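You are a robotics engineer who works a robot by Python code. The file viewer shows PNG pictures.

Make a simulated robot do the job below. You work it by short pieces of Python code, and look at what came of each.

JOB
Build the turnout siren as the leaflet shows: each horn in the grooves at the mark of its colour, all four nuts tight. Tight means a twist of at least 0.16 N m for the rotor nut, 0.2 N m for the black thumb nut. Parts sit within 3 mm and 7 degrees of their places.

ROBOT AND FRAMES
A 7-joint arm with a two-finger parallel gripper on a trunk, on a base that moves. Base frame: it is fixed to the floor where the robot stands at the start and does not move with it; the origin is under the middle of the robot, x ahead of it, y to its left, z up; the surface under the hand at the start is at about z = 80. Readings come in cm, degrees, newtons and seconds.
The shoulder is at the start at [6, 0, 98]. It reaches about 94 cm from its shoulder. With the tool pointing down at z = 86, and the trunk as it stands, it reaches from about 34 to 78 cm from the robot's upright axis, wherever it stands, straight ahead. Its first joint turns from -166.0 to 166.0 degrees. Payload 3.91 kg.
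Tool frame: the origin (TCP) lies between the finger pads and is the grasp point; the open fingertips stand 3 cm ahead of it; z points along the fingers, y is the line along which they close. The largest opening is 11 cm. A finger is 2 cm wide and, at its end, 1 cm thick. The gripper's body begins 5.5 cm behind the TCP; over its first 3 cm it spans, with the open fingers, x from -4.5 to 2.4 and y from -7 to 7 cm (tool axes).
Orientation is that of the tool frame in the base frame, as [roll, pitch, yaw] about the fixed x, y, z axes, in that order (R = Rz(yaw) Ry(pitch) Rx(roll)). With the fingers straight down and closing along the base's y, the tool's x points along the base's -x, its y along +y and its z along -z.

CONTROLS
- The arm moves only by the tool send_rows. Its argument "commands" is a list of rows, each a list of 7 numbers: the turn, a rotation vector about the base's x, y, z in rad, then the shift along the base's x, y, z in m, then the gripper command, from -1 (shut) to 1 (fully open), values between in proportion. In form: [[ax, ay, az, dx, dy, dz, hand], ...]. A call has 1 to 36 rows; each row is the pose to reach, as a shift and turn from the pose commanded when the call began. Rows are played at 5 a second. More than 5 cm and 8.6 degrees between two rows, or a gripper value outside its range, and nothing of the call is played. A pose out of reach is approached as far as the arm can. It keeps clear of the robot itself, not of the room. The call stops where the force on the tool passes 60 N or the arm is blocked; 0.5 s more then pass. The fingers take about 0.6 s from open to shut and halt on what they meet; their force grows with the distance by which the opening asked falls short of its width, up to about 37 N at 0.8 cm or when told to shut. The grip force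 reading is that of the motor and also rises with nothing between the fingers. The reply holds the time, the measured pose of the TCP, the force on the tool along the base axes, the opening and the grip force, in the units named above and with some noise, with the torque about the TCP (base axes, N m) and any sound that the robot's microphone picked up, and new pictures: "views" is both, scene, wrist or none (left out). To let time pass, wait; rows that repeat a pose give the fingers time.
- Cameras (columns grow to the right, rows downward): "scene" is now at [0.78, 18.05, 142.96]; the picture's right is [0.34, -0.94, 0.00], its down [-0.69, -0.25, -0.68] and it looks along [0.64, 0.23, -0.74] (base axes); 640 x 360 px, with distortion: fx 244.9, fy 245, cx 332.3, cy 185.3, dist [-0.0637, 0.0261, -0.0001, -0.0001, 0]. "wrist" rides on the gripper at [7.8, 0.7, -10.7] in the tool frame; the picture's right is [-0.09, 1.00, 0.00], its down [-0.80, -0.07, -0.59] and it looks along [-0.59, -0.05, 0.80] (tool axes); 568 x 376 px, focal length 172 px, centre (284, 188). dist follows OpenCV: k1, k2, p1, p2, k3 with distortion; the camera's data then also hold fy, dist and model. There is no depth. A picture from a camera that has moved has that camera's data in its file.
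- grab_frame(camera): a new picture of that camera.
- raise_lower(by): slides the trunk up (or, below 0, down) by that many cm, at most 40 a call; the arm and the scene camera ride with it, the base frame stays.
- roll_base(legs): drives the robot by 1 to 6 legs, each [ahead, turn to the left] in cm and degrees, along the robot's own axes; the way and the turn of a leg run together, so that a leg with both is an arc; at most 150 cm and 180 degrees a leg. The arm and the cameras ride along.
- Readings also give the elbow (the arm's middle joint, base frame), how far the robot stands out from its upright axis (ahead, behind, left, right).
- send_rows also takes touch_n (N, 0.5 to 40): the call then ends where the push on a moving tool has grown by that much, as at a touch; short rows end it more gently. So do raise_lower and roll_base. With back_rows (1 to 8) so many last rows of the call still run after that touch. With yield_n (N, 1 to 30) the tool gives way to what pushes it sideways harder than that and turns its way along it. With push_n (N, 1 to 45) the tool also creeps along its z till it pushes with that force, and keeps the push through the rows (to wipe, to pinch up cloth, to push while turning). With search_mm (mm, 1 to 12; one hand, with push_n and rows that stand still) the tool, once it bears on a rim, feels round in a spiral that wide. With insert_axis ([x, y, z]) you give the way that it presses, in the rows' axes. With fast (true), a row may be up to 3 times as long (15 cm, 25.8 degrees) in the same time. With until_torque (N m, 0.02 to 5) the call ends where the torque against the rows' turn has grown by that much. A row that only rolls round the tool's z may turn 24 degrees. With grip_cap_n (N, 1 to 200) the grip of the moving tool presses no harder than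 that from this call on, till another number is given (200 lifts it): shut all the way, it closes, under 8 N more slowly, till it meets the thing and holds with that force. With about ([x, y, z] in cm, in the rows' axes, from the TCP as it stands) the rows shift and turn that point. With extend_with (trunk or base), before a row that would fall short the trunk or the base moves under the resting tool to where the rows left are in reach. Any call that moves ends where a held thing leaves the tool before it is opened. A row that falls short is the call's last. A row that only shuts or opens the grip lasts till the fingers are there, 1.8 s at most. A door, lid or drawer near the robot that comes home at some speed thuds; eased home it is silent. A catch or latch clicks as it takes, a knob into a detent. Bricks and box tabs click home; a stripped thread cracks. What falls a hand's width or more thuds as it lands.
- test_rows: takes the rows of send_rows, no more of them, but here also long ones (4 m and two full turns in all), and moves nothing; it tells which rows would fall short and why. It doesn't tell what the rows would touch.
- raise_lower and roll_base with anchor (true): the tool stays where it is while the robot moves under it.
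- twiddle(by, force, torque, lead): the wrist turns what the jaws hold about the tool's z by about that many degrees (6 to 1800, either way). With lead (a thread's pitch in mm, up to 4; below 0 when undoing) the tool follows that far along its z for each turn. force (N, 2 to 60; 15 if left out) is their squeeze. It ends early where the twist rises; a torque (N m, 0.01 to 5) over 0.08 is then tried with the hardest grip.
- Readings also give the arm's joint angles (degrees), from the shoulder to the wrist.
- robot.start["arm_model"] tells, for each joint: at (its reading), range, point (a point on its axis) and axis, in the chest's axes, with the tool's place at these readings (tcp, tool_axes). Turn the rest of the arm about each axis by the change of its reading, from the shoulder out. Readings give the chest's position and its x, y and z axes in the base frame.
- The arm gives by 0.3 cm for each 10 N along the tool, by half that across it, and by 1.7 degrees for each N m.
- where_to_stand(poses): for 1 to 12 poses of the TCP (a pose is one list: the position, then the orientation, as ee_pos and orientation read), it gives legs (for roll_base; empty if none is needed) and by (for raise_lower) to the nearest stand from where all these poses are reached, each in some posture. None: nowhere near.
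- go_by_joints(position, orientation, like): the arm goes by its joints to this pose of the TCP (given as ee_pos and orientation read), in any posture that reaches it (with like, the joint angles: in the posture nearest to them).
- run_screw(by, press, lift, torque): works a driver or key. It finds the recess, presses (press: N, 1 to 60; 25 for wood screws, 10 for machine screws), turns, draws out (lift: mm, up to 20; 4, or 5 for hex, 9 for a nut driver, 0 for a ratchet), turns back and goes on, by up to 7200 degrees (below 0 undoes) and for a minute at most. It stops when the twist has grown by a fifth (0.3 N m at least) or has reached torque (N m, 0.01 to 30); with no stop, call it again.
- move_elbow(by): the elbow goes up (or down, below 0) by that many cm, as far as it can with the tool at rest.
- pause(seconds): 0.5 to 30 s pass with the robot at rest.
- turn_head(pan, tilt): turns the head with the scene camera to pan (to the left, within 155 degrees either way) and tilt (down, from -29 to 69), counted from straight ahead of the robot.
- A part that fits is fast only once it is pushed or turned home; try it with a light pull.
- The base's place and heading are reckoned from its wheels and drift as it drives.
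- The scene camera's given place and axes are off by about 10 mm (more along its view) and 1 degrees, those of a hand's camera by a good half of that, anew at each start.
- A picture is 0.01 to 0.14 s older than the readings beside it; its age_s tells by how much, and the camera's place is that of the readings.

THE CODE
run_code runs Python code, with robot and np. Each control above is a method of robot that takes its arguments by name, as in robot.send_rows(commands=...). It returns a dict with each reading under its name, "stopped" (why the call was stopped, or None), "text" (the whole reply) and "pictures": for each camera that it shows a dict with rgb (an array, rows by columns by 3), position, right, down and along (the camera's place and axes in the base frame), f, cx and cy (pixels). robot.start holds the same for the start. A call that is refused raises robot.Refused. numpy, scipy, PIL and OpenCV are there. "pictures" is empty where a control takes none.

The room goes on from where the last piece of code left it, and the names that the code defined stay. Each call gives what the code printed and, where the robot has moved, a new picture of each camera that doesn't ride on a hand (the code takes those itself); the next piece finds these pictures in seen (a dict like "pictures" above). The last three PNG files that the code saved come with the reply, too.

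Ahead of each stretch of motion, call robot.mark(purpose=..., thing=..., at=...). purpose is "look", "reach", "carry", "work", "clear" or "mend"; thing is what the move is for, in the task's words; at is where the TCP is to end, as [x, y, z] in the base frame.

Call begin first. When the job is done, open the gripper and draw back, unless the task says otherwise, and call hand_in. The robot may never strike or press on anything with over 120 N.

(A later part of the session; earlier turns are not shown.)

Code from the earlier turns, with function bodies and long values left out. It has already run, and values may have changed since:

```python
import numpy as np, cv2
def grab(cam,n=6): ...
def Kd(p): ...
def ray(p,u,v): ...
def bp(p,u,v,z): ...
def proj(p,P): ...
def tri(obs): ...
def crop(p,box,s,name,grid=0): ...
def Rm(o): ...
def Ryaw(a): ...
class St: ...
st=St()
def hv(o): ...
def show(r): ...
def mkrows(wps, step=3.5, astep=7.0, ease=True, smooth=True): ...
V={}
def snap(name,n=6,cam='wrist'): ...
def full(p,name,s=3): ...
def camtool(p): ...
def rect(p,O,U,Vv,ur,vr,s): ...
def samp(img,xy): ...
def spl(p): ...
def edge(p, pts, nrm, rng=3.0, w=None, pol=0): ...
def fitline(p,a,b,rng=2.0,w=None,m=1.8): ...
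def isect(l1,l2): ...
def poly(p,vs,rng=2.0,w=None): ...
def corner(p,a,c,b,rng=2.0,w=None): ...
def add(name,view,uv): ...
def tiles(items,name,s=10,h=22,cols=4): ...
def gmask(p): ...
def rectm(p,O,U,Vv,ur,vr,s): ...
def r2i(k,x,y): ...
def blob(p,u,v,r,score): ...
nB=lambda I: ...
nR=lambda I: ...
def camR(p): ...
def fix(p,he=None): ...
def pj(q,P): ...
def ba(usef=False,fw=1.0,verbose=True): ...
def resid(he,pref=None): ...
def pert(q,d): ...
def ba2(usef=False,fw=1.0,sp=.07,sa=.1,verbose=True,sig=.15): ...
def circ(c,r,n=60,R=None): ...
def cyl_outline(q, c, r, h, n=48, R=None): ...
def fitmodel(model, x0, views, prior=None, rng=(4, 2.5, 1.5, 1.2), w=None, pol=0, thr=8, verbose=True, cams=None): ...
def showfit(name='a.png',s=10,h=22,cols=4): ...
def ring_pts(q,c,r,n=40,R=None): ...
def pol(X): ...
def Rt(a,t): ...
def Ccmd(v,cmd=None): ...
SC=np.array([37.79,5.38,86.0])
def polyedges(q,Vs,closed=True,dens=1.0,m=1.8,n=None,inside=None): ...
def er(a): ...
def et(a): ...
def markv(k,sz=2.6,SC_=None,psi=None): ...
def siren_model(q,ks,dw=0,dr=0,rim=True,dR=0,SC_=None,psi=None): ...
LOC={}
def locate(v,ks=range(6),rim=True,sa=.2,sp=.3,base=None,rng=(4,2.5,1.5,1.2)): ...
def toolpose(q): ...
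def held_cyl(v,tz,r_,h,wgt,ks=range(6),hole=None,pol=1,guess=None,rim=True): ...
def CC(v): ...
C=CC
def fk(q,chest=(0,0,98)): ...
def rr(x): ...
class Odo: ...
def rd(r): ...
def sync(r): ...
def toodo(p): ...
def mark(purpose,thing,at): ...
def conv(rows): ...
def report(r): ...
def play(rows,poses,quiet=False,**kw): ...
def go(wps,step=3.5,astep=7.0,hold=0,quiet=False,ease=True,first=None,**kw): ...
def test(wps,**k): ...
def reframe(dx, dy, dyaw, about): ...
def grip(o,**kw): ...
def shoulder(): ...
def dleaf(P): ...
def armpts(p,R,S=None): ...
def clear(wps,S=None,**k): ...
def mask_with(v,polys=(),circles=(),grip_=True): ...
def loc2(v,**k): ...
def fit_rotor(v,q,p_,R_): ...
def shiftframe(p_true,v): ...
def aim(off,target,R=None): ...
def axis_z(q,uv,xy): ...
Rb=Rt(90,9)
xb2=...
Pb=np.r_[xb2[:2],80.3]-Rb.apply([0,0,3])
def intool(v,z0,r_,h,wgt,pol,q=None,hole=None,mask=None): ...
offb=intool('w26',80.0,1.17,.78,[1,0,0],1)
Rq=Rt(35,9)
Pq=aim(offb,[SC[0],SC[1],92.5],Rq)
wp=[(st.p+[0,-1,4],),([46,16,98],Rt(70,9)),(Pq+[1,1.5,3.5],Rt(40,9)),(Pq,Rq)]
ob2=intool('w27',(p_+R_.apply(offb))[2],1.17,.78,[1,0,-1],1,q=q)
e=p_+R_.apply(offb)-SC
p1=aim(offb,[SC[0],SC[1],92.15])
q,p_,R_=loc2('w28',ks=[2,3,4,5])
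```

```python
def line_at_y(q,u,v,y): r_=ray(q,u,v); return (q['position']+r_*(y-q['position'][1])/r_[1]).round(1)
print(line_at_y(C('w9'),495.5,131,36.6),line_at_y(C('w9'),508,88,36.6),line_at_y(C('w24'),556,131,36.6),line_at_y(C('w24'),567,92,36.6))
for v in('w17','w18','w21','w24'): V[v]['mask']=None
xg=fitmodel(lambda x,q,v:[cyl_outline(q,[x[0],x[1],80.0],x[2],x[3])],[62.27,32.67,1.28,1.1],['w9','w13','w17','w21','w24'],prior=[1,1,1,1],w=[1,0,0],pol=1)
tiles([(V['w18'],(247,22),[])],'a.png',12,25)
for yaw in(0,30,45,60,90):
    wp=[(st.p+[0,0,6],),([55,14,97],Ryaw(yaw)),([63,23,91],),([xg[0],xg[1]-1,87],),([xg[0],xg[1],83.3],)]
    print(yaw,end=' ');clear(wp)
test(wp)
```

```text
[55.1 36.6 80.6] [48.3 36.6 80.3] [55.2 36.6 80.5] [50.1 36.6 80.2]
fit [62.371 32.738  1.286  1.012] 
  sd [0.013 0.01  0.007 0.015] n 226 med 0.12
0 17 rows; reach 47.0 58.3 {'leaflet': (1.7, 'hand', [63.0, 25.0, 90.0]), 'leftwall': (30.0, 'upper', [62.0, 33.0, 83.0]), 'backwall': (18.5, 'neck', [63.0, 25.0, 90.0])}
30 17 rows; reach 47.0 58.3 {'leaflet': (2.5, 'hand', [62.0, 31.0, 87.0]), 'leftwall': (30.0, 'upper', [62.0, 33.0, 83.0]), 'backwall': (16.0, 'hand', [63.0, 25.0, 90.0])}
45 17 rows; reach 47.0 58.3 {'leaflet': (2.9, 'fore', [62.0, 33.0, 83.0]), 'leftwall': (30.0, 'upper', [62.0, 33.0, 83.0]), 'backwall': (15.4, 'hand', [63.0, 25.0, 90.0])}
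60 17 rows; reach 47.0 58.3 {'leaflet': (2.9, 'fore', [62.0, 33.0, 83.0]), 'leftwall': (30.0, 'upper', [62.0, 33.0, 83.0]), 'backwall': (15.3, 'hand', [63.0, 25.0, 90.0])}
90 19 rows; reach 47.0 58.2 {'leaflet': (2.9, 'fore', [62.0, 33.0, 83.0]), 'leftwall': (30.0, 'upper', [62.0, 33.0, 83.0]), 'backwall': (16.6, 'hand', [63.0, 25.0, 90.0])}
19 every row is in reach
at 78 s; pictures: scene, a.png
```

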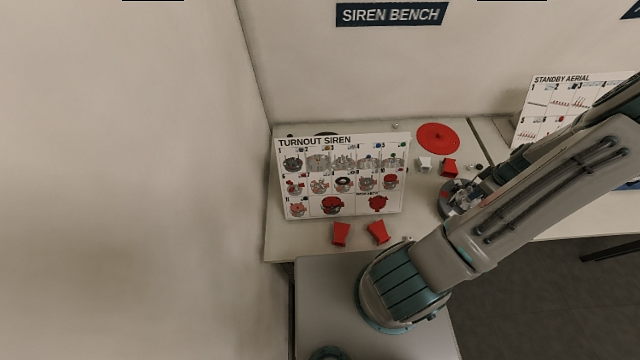

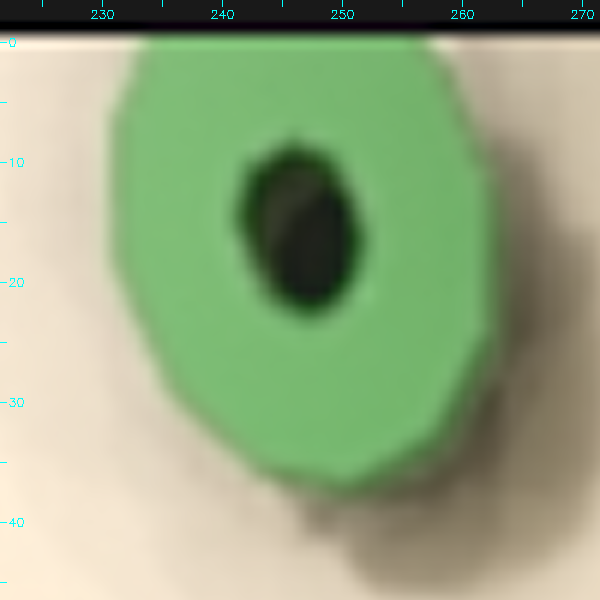

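```python
for v,pts in (('w0',[(451,150),(480,156),(511,161.5)]),('w9',[(495.5,131),(530,135),(566,139.5)]),('w21',[(507,117),(540,117),(567,118)]),('w17',[(248,50),(242,25),(236,2)])):
    print(v,[line_at_y(C(v),u,vv,36.6).tolist() for u,vv in pts])
crop(V['w9'],(425,10,568,200),6,'a.png',10); crop(V['w17'],(170,0,450,90),5,'b.png',10)
```

```text
w0 [[55.1, 36.6, 80.4], [53.4, 36.6, 87.4], [51.9, 36.6, 92.7]]
w9 [[55.1, 36.6, 80.6], [53.7, 36.6, 85.2], [52.7, 36.6, 88.8]]
w21 [[55.1, 36.6, 80.4], [53.9, 36.6, 84.6], [53.3, 36.6, 87.2]]
w17 [[55.3, 36.6, 75.6], [51.0, 36.6, 74.5], [47.5, 36.6, 74.2]]
at 78 s; pictures: a.png, b.png
```

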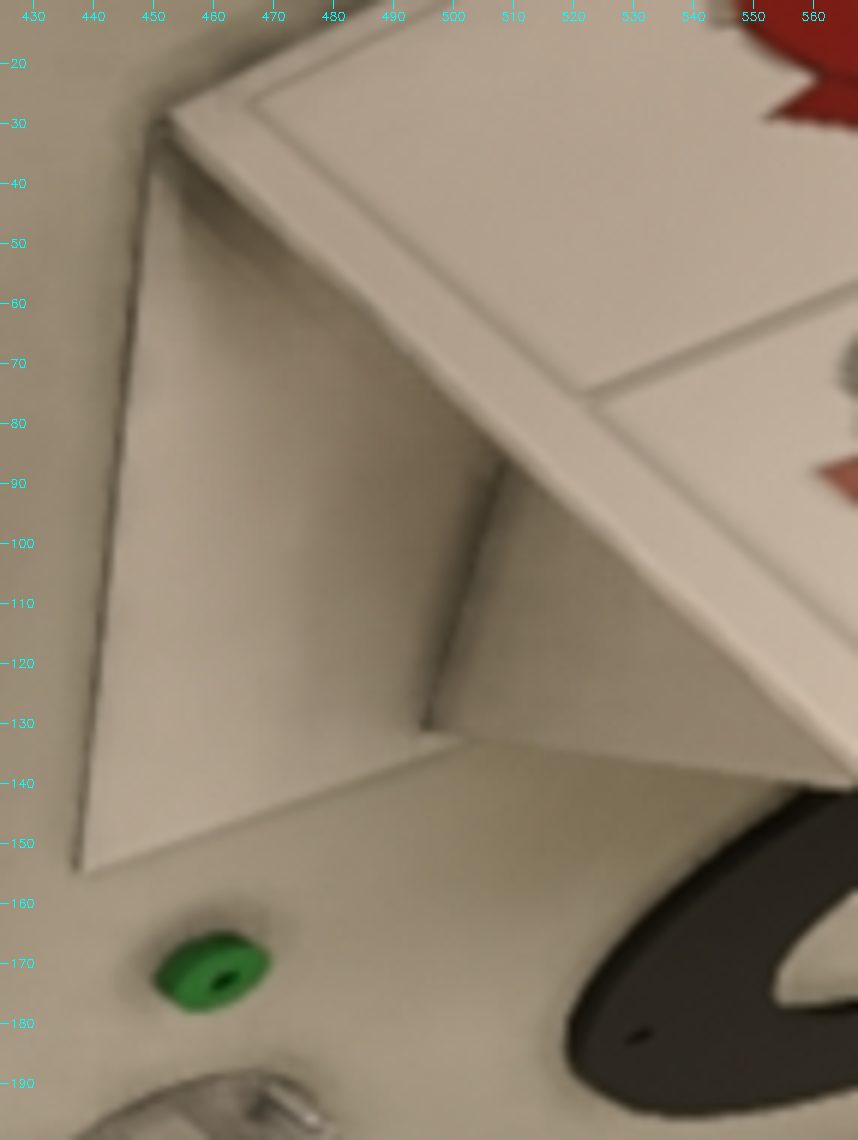

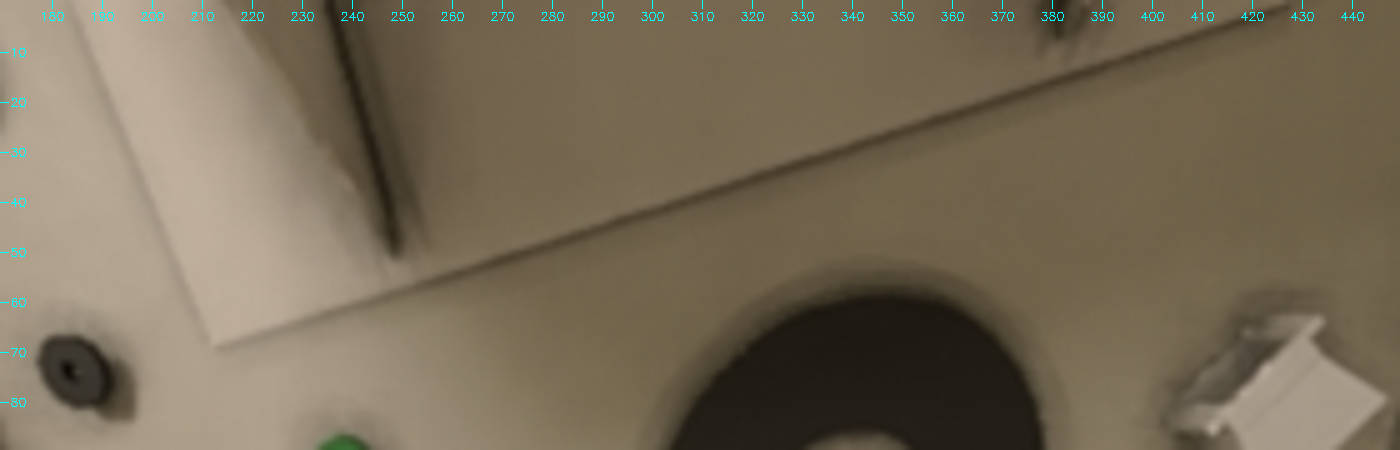

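```python
q=C('w18'); c0=bp(q,246.3,15.3,81.1)
an=[np.degrees(np.arctan2(*(bp(q,*uv,81.1)-c0)[1::-1])) for uv in [(231,6),(230.7,17),(235.5,29),(243,36),(250,37),(257.5,33),(262,24),(262.5,11)]]; print(c0,np.round(an),np.round(np.mod(an,30)))
ph=np.degrees(np.angle(np.mean(np.exp(1j*np.radians(np.array(an)*12)))))/12; yawg=(ph+15)%30+30; print('yaw',yawg)
mark('clear','blue collar',st.p+[0,0,6])
r=grip(3.5)
mark('reach','green rotor nut',[xg[0],xg[1],83.3])
r=go([(st.p+[0,0,3],None),(st.p+[1.5,0.5,5.5],Rt(36,6),4.0)],step=3)
snap('w29'); tiles([(V['w29'],(283,140),[])],'b.png',10,40)
wp=[([55,13,97],Ryaw(yawg)),([63.3,23,91],),([xg[0]+.2,xg[1]-1,87.3],),([xg[0],xg[1],85.5],)]
clear(wp); r=go(wp,step=3)
snap('w30'); full(V['w30'],'a.png')
```

```text
[62.07347192 32.71227882 81.1       ] [-127.  -98.  -64.  -32.   -6.   24.   55.   88.] [23. 22. 26. 28. 24. 24. 25. 28.]
yaw 39.96587307805469
t 78.6 stop: None | pos [37.55, 6.06, 93.73] ori [-179.7, 9.0, -144.7] F [-0.4, 0.5, 0.2] T [0.02, -0.01, -0.04] open 3.47 ff 0.0 q [68.6, 40.7, 15.3, 112.4, -2.2, 27.5, -87.7]
    ['mean force: [-0.13, 0.24, 0.24]', "joints allow a turn about the tool's z of: [320.0, -140.0]"]
    cmd [37.51  5.19 93.74] err [-0.04 -0.   -0.01] [-0.24 -0.17 -0.15] chest [1.27, 41.94, 116.15]
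t 79.9 stop: None | pos [39.19, 6.53, 99.01] ori [-179.8, 5.8, -143.5] F [-0.1, 0.2, 0.0] T [0.01, -0.01, 0.02] open 4.03 ff 0.0 q [64.5, 34.4, 14.1, 110.8, -3.7, 35.2, -83.8]
    ["joints allow a turn about the tool's z of: [310.0, -140.0]"]
    cmd [39.01  5.69 99.24] err [ 0.11 -0.05 -0.23] [-0.28  0.04  0.08] chest [1.27, 41.95, 116.15]
14 rows; reach 48.2 59.0 {'leaflet': (3.4, 'hand', [63.0, 32.0, 87.0]), 'leftwall': (30.0, 'upper', [62.0, 33.0, 86.0]), 'backwall': (15.1, 'hand', [63.0, 23.0, 91.0])}
t 83.5 stop: None | pos [62.2, 33.74, 85.23] ori [-179.9, 0.1, -139.8] F [-0.4, -0.5, -0.2] T [0.0, 0.04, 0.02] open 4.03 ff 0.1 q [15.4, 57.3, 6.0, 91.3, -9.6, 31.7, -41.9]
    ["joints allow a turn about the tool's z of: [270.0, -170.0]"]
    cmd [62.37 32.74 85.5 ] err [-0.05 -0.05 -0.27] [-0.01 -0.14 -0.17] chest [1.28, 41.95, 116.15]
at 84 s; pictures: scene, b.png, a.png
```

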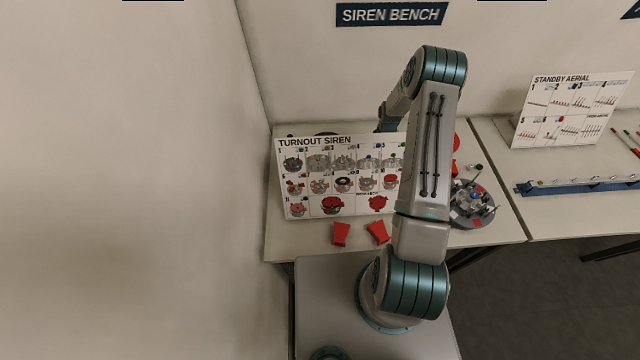

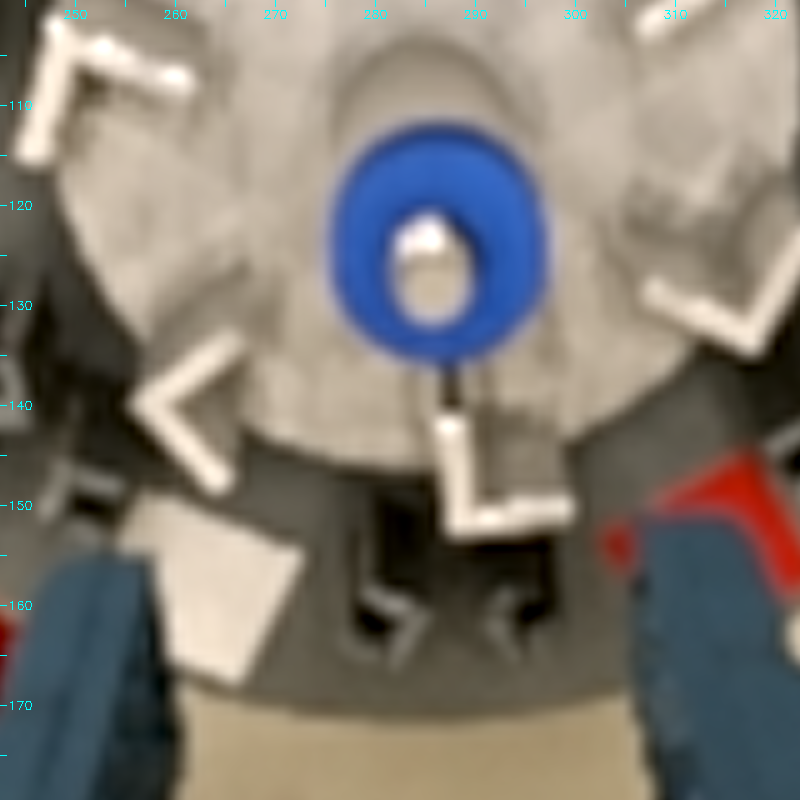

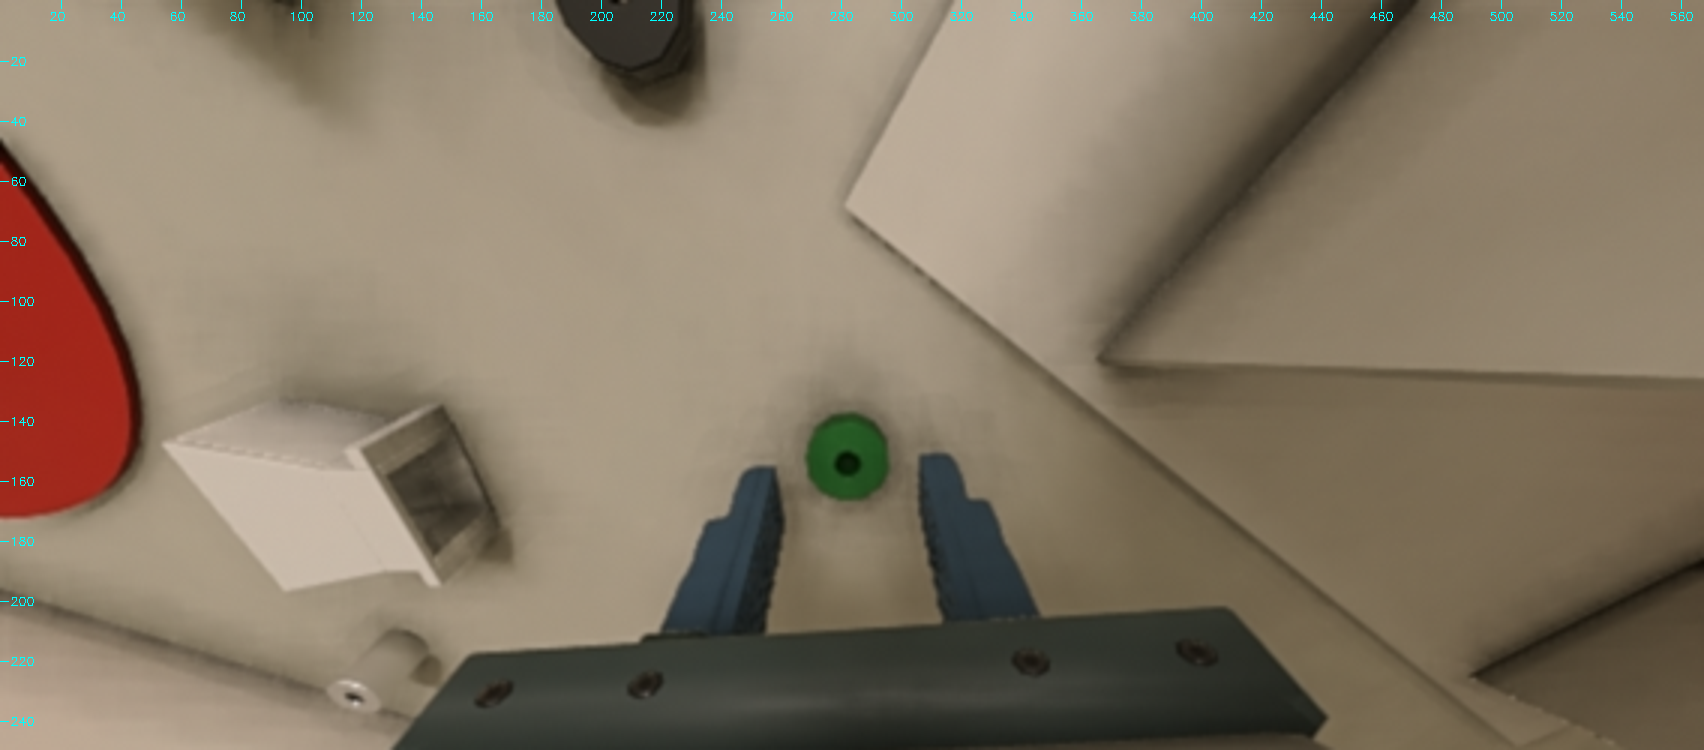

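```python
st.p[2]-=0.22; V['w30']['cmd']=(st.p.copy(),st.R)
def on_table(v,g,r_,h,wgt,pol=1,z0=80.0,hole=None):
    V[v]['mask']=np.zeros((376,568),np.uint8)
    def mod(x,q,v):
        out=[cyl_outline(q,[x[0],x[1],z0],x[2],h)+(wgt,pol)]
        if hole: out.append(ring_pts(q,[x[0],x[1],z0+hole[3]],hole[0],16)+(hole[1],hole[2]))
        return out
    x=fitmodel(mod,[g[0],g[1],r_],[v],prior=[1,1,.1],cams={v:Ccmd(v)},thr=4); V[v]['mask']=None; return x
xg2=on_table('w30',xg,1.286,1.1,[1,0,0]); showfit('a.png')
r=go([([xg2[0],xg2[1],84.2],),([xg2[0],xg2[1],83.25],)],step=0.45,ease=False,touch_n=3)
snap('w31'); x3=on_table('w31',xg2,1.286,1.1,[1,0,0]); showfit('b.png',10,35); print('in tool',st.R.inv().apply(np.r_[x3[:2],80]-st.p).round(3))
```

```text
fit [62.196 32.577  1.306] 
  sd [0.008 0.008 0.005] n 48 med 0.11
t 84.9 stop: None | pos [62.09, 33.71, 83.4] ori [-179.9, 0.1, -139.8] F [-1.1, 0.3, -0.2] T [0.0, -0.04, -0.01] open 4.03 ff 0.1 q [15.4, 59.6, 5.8, 90.6, -9.8, 30.2, -41.8]
    ["joints allow a turn about the tool's z of: [270.0, -170.0]"]
    cmd [62.2  32.58 83.25] err [0.01 0.08 0.15] [-0.01 -0.14 -0.17] chest [1.28, 41.96, 116.15]
fit [62.08  32.487  1.299] 
  sd [0.007 0.007 0.005] n 47 med 0.1
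in tool [0.147 0.006 3.25 ]
at 85 s; pictures: scene, a.png, b.png
```

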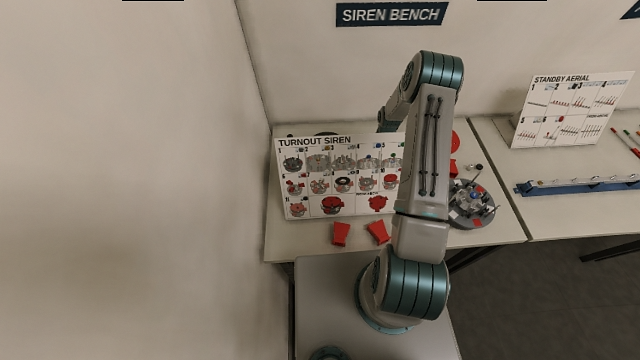

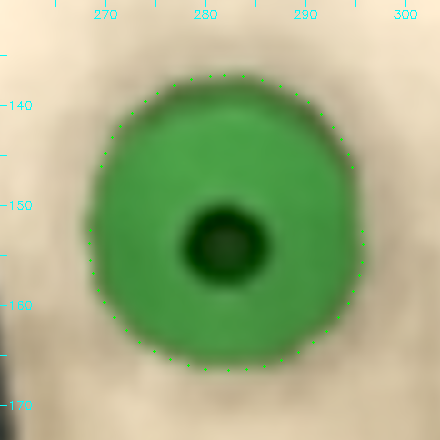

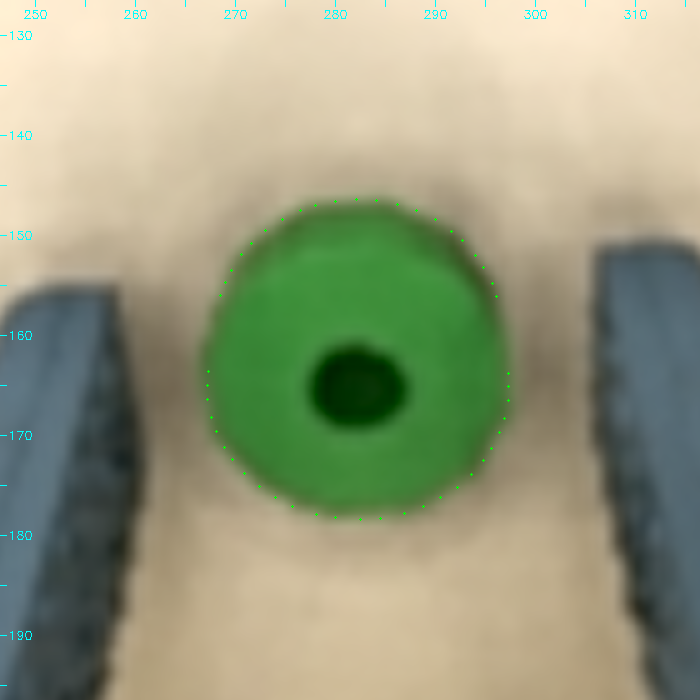

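```python
r=go([(st.p+st.R.apply([0.11,0,0]),None,3.0)],ease=False,quiet=True)
r=grip(0,grip_cap_n=20)
snap('w32'); offg=intool('w32',80.0-0.07,1.3,1.1,[1,0,0],1); showfit('b.png',10,35); offg[1]=0
yawn=-25
Pn=aim(offg,[SC[0],SC[1],92.5],Ryaw(yawn))
mark('carry','green rotor nut',Pn-[0,0,.8])
wp=[(st.p+[0.3,-1,3.5],),([63.3,23,91],),([54,12,98.5],Ryaw(15)),(Pn+[2,0.5,3.7],Ryaw(-20)),(Pn,Ryaw(yawn))]
clear(wp); r=go(wp,step=3.3)
snap('w33'); q,p_,R_=loc2('w33',ks=[1,2,3,4]); print('off',(p_+R_.apply(offg)-SC).round(3),'axis',(p_+R_.apply([0,0,3.3])-SC).round(3)); tiles([(V['w33'],(283,160),[])],'a.png',10,40)
```

```text
t 86.6 stop: None | pos [61.9, 33.58, 83.46] ori [-179.9, 0.1, -139.8] F [-0.2, -0.3, 0.4] T [0.01, 0.03, 0.01] open 2.47 ff 17.8 q [15.6, 59.4, 5.7, 90.8, -9.8, 30.1, -41.9]
    ['mean force: [-0.31, 0.05, 0.14]', "joints allow a turn about the tool's z of: [270.0, -170.0]"]
    cmd [62.11 32.51 83.25] err [-0.09  0.02  0.21] [-0.01 -0.14 -0.17] chest [1.27, 41.96, 116.15]
fit [62.166 32.567] 
  sd [0.009 0.012] n 30 med 0.11
in tool [-0.08   0.012  3.32 ]
16 rows; reach 47.1 58.7 {'leaflet': (3.6, 'fore', [62.0, 32.0, 85.0]), 'leftwall': (29.9, 'upper', [62.0, 32.0, 85.0]), 'backwall': (15.2, 'hand', [63.0, 24.0, 91.0])}
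t 90.5 stop: None | pos [37.8, 6.23, 95.84] ori [-179.8, -0.1, 155.6] F [0.3, 0.1, 0.6] T [0.0, -0.02, -0.01] open 2.47 ff 17.8 q [47.2, 37.0, -6.1, 111.8, 6.7, 31.6, -30.8]
    ["joints allow a turn about the tool's z of: [250.0, -200.0]"]
    cmd [37.72  5.41 95.82] err [ 0.01 -0.06  0.02] [-0.14  0.17  0.2 ] chest [1.27, 41.95, 116.15]
fit [ 0.092  0.187  0.027 -0.058  0.018  0.035  0.043 -0.001 -0.009] 
  sd [0.09  0.111 0.035 0.043 0.036 0.019 0.009 0.009 0.006] n 194 med 0.06
w33 tool - cmd [-0.09  0.04  0.01] [0.09 0.19 0.03]
off [-0.103  0.044  6.507] axis [-0.175  0.077  6.528]
at 90 s; pictures: scene, b.png, a.png
```

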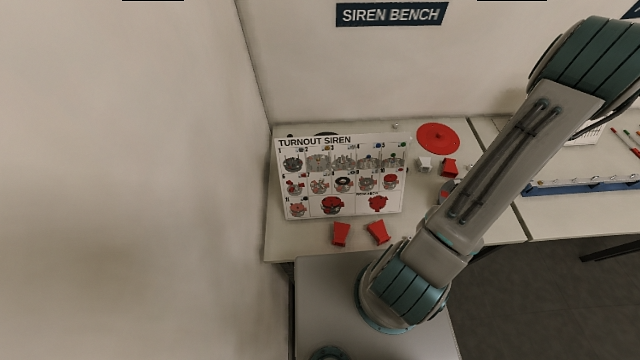

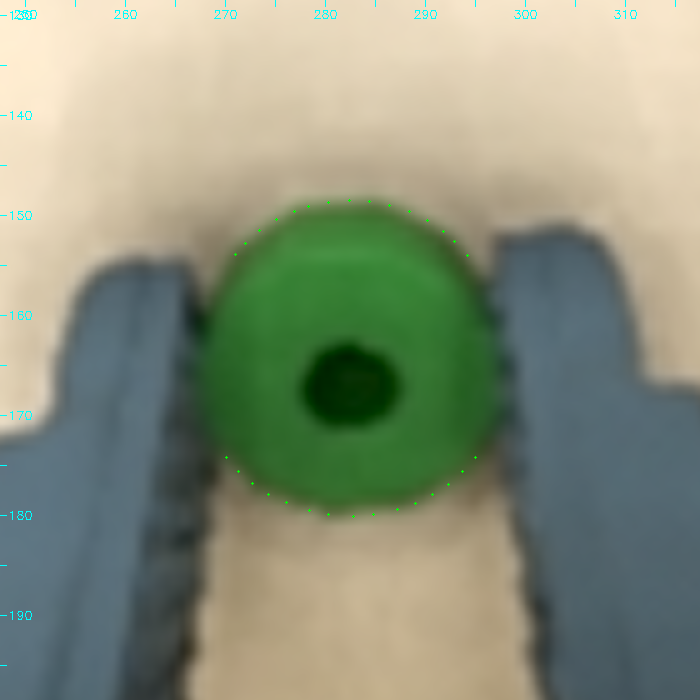

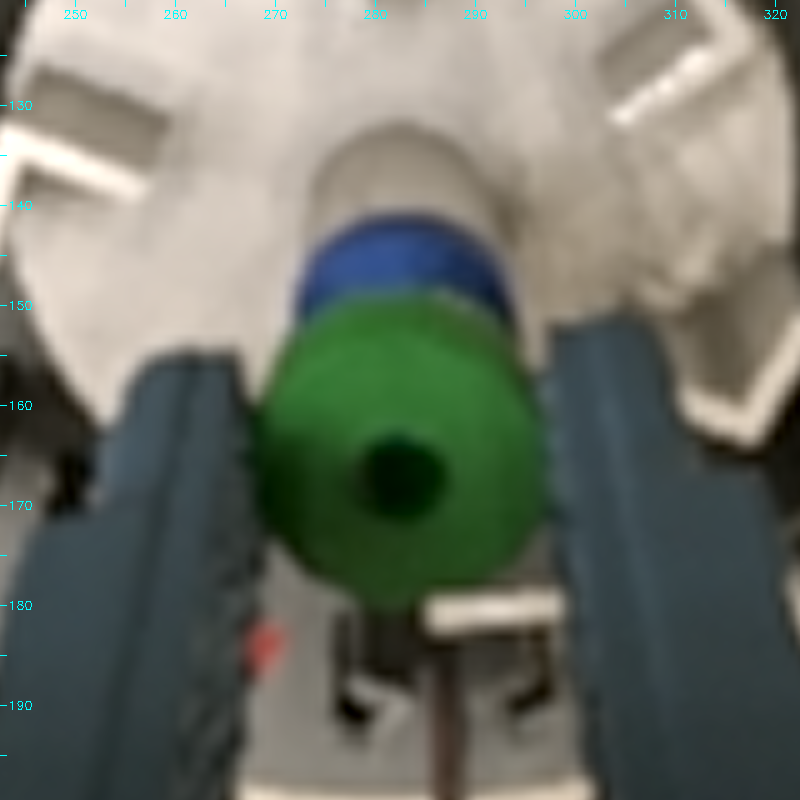

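```python
p1=st.p+[0.09,-0.035,-0.35]
r=go([(p1,),(p1-[0,0,0.9],)],step=0.15,ease=False,touch_n=3)
snap('w34'); q,p_,R_=loc2('w34',ks=[1,2,3,4]); print('off',(p_+R_.apply(offg)-SC).round(3),'axis',(p_+R_.apply([0,0,3.3])-SC).round(3)); tiles([(V['w34'],(283,160),[])],'a.png',10,40)
```

```text
t 92.6 stop: stopped in row 8: the force on the tool changed by as much as was asked; the commanded pose now lies on the row's line, as far along as the tool got | pos [37.81, 6.23, 95.12] ori [-179.7, 0.0, 155.6] F [0.0, 0.2, -0.4] T [-0.02, -0.02, 0.01] open 2.45 ff 18.6 q [47.2, 38.0, -6.0, 111.7, 6.8, 30.6, -30.7]
    ["joints allow a turn about the tool's z of: [250.0, -200.0]", "stopped in row 8: the force on the tool changed by as much as was asked; the commanded pose now lies on the row's line, as far along as the tool got"]
    cmd [37.81  5.38 95.12] err [-0.07 -0.03  0.  ] [-0.27  0.13  0.2 ] chest [1.27, 41.94, 116.15]
fit [-0.047  0.145 -0.04  -0.023  0.022 -0.01   0.043  0.    -0.006] 
  sd [0.083 0.103 0.034 0.038 0.032 0.018 0.008 0.009 0.006] n 194 med 0.06
w34 tool - cmd [-0.05  0.01 -0.02] [-0.05  0.15 -0.04]
off [ 0.028 -0.029  5.774] axis [-0.045  0.005  5.794]
at 93 s; pictures: scene, a.png
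```

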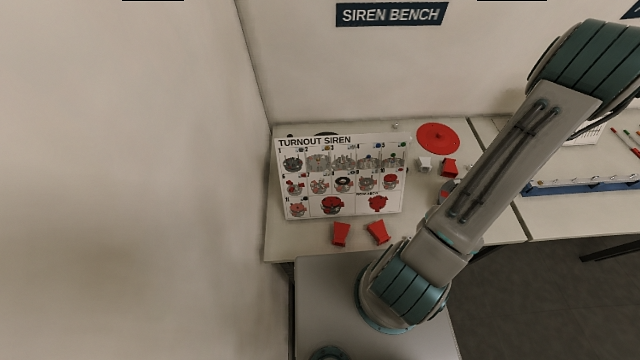

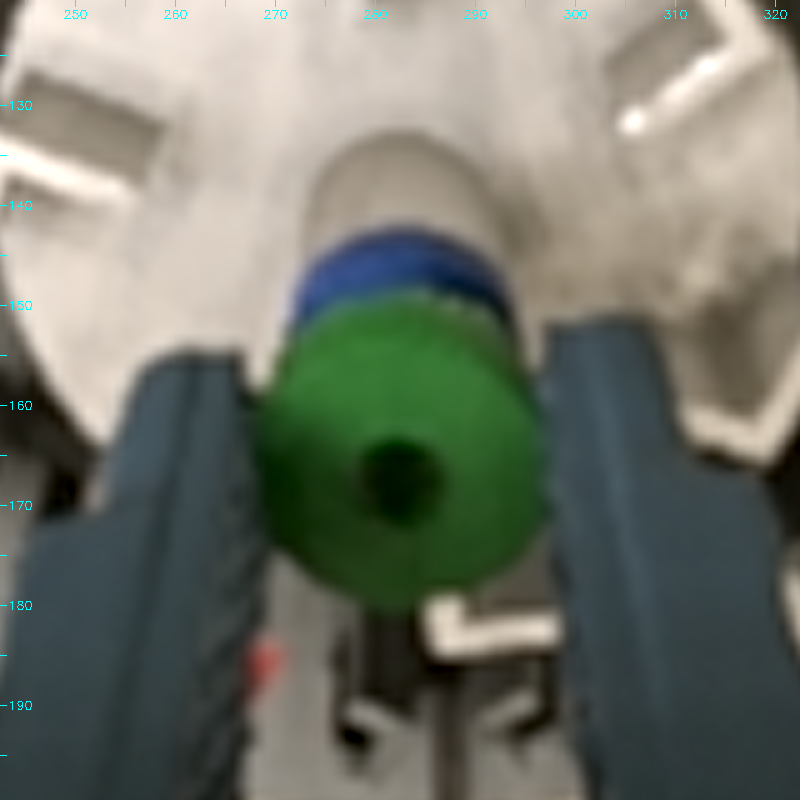

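```python
mark('work','green rotor nut',st.p-[0,0,.7])
r=go([(st.p-[0,0,0.1],)],ease=False)
r=robot.twiddle(by=360,lead=1.25,force=15,torque=0.22); st.last=r; print(r['text']); sync(r); st.open=r['opening']
snap('w35'); q,p_,R_=loc2('w35',ks=range(6)); print('axis',(p_+R_.apply([0,0,3.3])-SC).round(3)); tiles([(V['w35'],(283,160),[])],'a.png',10,40)
```

```text
t 93.0 stop: None | pos [37.81, 6.24, 95.12] ori [-179.7, 0.0, 155.5] F [1.3, -2.8, 3.6] T [0.0, 0.01, -0.02] open 2.45 ff 18.2 q [47.2, 37.9, -6.0, 111.8, 6.8, 30.4, -30.8]
    ["joints allow a turn about the tool's z of: [250.0, -200.0]"]
    cmd [37.81  5.38 95.02] err [-0.07 -0.02  0.1 ] [-0.27  0.13  0.1 ] chest [1.28, 41.93, 116.15]
time: 110.5
ee_pos: [37.85, 6.26, 94.86]
orientation: [-179.9, -0.2, -24.4]
wrist_force: [0.8, 0.9, -0.4]
mean force: [-0.21, 0.13, 0.12]
wrist_torque: [0.0, -0.02, -0.01]
opening: 3.84
finger_force: 0.0
joint angles: [17.0, 48.7, -46.3, 111.8, 52.6, 43.4, 111.7]
elbow: [35.77, 32.12, 139.23]
trunk travel left (down, up): [-60.7, 0.3]
robot x, y, heading: [1.45, 42.15, 2.7]
stands out: [44.2, 25.2, 25.8, 43.8]
chest position: [1.27, 41.95, 116.15]
chest axes: [[0.9991, 0.0434, -0.0001], [-0.0434, 0.9991, 0.0001], [0.0001, 0.0, 1.0]]
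head pan, tilt: [-5.1, 58.0]
fingers rolled: 360.0
strokes: 3
fit [-0.112  0.029 -0.055  0.08   0.015  0.078  0.04   0.008 -0.004] 
  sd [0.089 0.109 0.034 0.04  0.034 0.018 0.009 0.008 0.007] n 186 med 0.08
w35 tool - cmd [ 0.08 -0.    0.07] [-0.11  0.03 -0.06]
axis [ 0.078 -0.007  5.633]
at 111 s; pictures: scene, a.png
```

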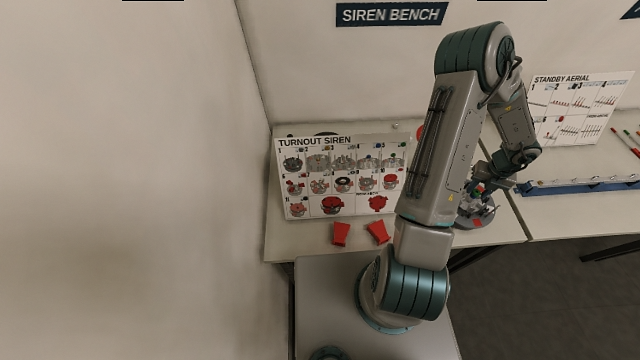

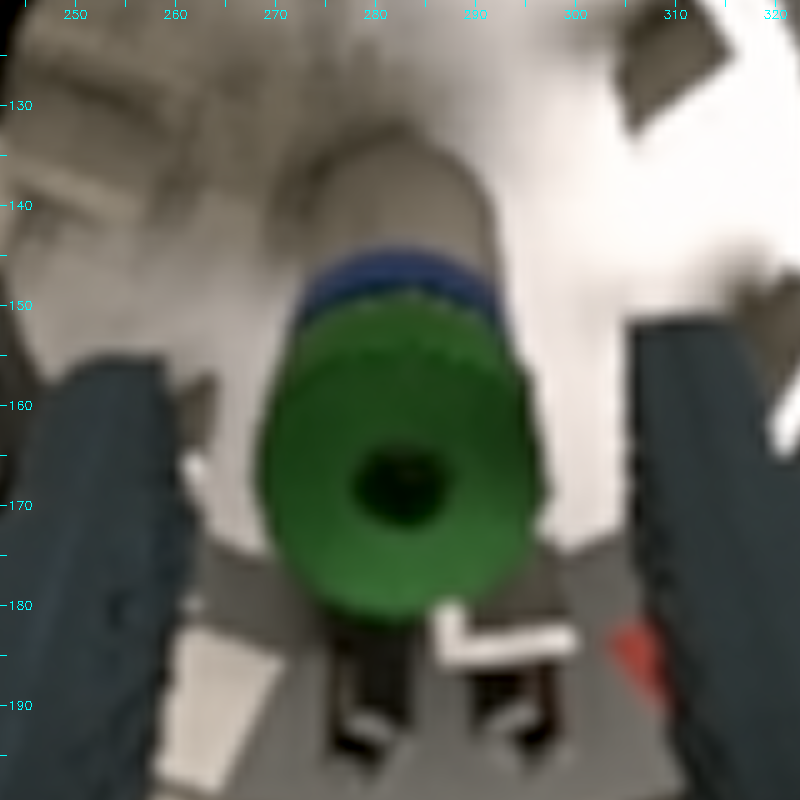

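```python
def nut_z(v,xy,z0,r_=1.29,h=1.08,w=[-.5,1,-.5],hole=.39):
    V[v]['mask']=np.zeros((376,568),np.uint8)
    def mod(x,q,v):
        P,N=cyl_outline(q,[x[1],x[2],x[0]],r_,h); k=(N[:,1]>-.6)&(np.abs(N[:,0])<.9)
        return [(P[k],N[k],w,-1),ring_pts(q,[x[1],x[2],x[0]+h],hole,16)+([0,1,0],1)]
    x=fitmodel(mod,[z0,xy[0],xy[1]],[v],prior=[1,.005,.005],cams={v:LOC[v]},rng=(3,2,1.2),thr=3); V[v]['mask']=None; return x
nut_z('w34',SC,91.77); nut_z('w35',SC,91.6); showfit('a.png',12,25); full(V['w35'],'b.png')
```

```text
fit [91.836 37.79   5.38 ] 
  sd [0.022 0.005 0.005] n 30 med 0.15
fit [91.782 37.79   5.38 ] 
  sd [0.018 0.005 0.005] n 34 med 0.15
at 111 s; pictures: a.png, b.png
```

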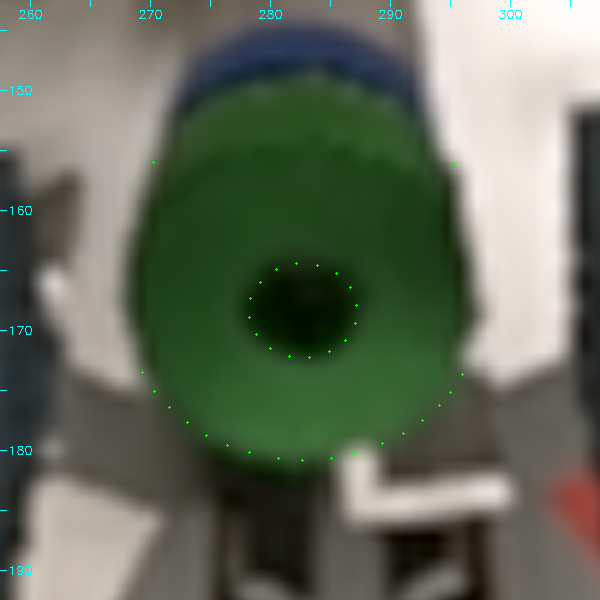

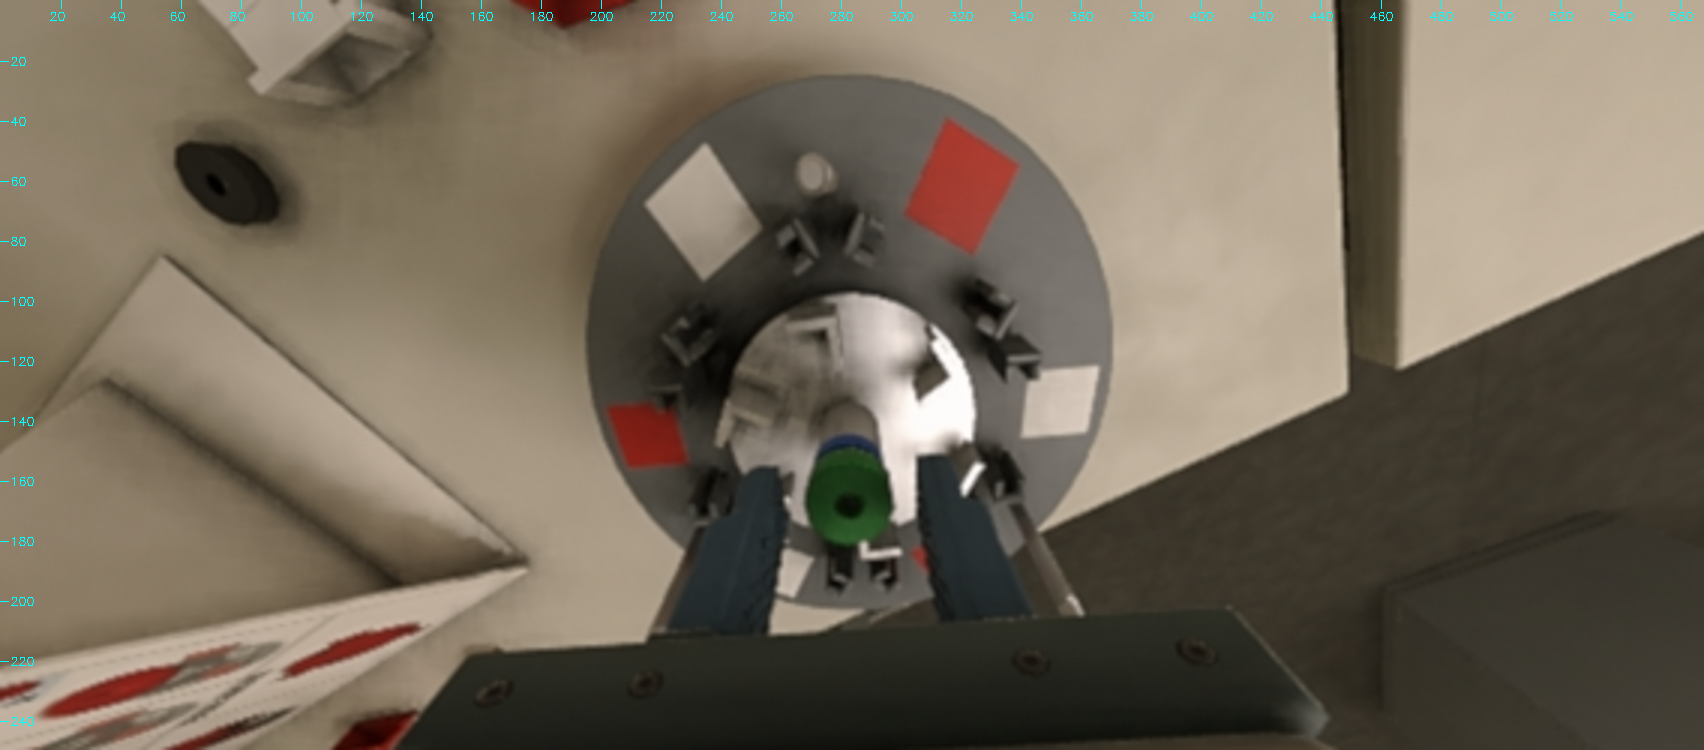

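```python
def twid(by,lead=1.25,force=15,torque=.25):
    r=robot.twiddle(by=by,lead=lead,force=force,torque=torque); st.last=r; sync(r); st.open=r['opening']; show(r); print('   elbow',r['elbow']); return r
r=twid(720)
snap('w36'); q,p_,R_=loc2('w36',ks=range(6)); print('axis',(p_+R_.apply([0,0,3.3])-SC).round(3)); nut_z('w36',SC,91.55); tiles([(V['w35'],(283,160),[]),(V['w36'],(283,160),[])],'a.png',10,35)
```

```text
t 155.7 stop: None | pos [37.96, 6.27, 94.8] ori [-179.9, 0.2, -24.8] F [0.3, 0.1, -0.8] T [0.01, 0.0, -0.02] open 3.84 ff 0.0 q [17.6, 48.6, -45.4, 111.5, 51.4, 43.0, 113.2]
    ['mean force: [-0.29, -0.22, 0.06]', 'fingers rolled: 720.0', 'strokes: 5']
   elbow [35.76, 31.6, 139.37]
fit [-0.142  0.162 -0.076  0.038 -0.002 -0.095  0.039  0.007 -0.003] 
  sd [0.085 0.116 0.033 0.042 0.032 0.019 0.008 0.008 0.006] n 186 med 0.06
w36 tool - cmd [ 0.01 -0.02 -0.09] [-0.14  0.16 -0.08]
axis [ 0.093 -0.01   5.414]
fit [91.541 37.79   5.38 ] 
  sd [0.019 0.005 0.005] n 29 med 0.17
at 156 s; pictures: scene, a.png
```

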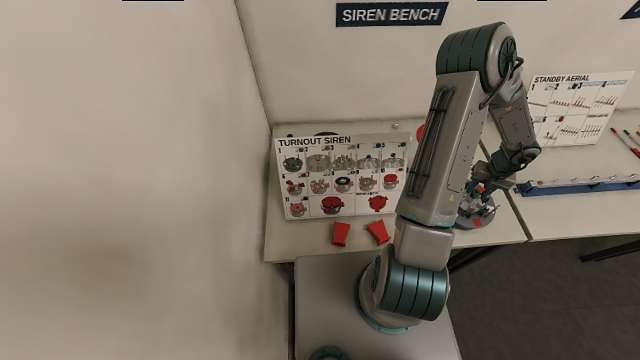

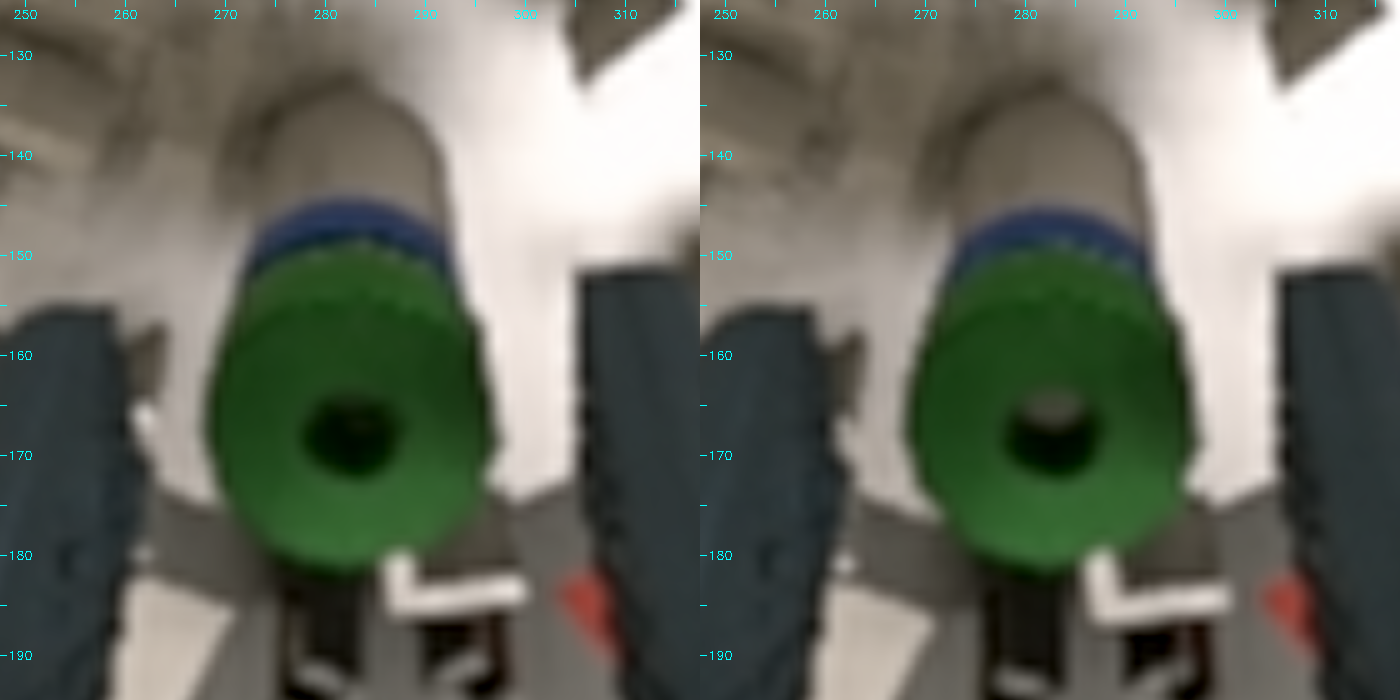

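```python
r=twid(1800,torque=.25); print(r['text'])
snap('w37'); q,p_,R_=loc2('w37',ks=range(6)); print('axis',(p_+R_.apply([0,0,3.3])-SC).round(3)); nut_z('w37',SC,91.1); tiles([(V['w36'],(283,160),[]),(V['w37'],(283,160),[])],'a.png',10,35); full(V['w37'],'b.png')
```

```text
t 187.7 stop: the twist at the wrist rose to the torque asked for | pos [37.74, 6.22, 94.6] ori [-179.6, 0.0, 16.9] F [0.2, 0.4, -0.1] T [0.01, 0.01, 0.02] open 3.87 ff 0.1 q [24.4, 44.7, -35.9, 111.5, 42.3, 38.1, 78.2]
    ['mean force: [0.28, 0.13, 0.38]', 'fingers rolled: 348.0', 'strokes: 4', 'stopped: the twist at the wrist rose to the torque asked for']
   elbow [33.16, 29.61, 140.97]
time: 187.7
ee_pos: [37.74, 6.22, 94.6]
orientation: [-179.6, 0.0, 16.9]
wrist_force: [0.2, 0.4, -0.1]
mean force: [0.28, 0.13, 0.38]
wrist_torque: [0.01, 0.01, 0.02]
opening: 3.87
finger_force: 0.1
joint angles: [24.4, 44.7, -35.9, 111.5, 42.3, 38.1, 78.2]
elbow: [33.16, 29.61, 140.97]
trunk travel left (down, up): [-60.7, 0.3]
robot x, y, heading: [1.45, 42.15, 2.7]
stands out: [45.2, 25.2, 25.8, 43.4]
chest position: [1.27, 41.95, 116.15]
chest axes: [[0.9991, 0.0433, 0.0], [-0.0433, 0.9991, 0.0001], [0.0, -0.0001, 1.0]]
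head pan, tilt: [-5.1, 58.0]
fingers rolled: 348.0
strokes: 4
stopped: the twist at the wrist rose to the torque asked for
fit [-0.155 -0.169 -0.033  0.132  0.077 -0.033  0.036  0.006 -0.007] 
  sd [0.087 0.096 0.031 0.034 0.034 0.018 0.009 0.008 0.007] n 216 med 0.07
w37 tool - cmd [ 0.16  0.05 -0.05] [-0.16 -0.17 -0.03]
axis [0.045 0.025 5.25 ]
fit [91.397 37.79   5.379] 
  sd [0.02  0.005 0.005] n 27 med 0.19
at 188 s; pictures: scene, a.png, b.png
```

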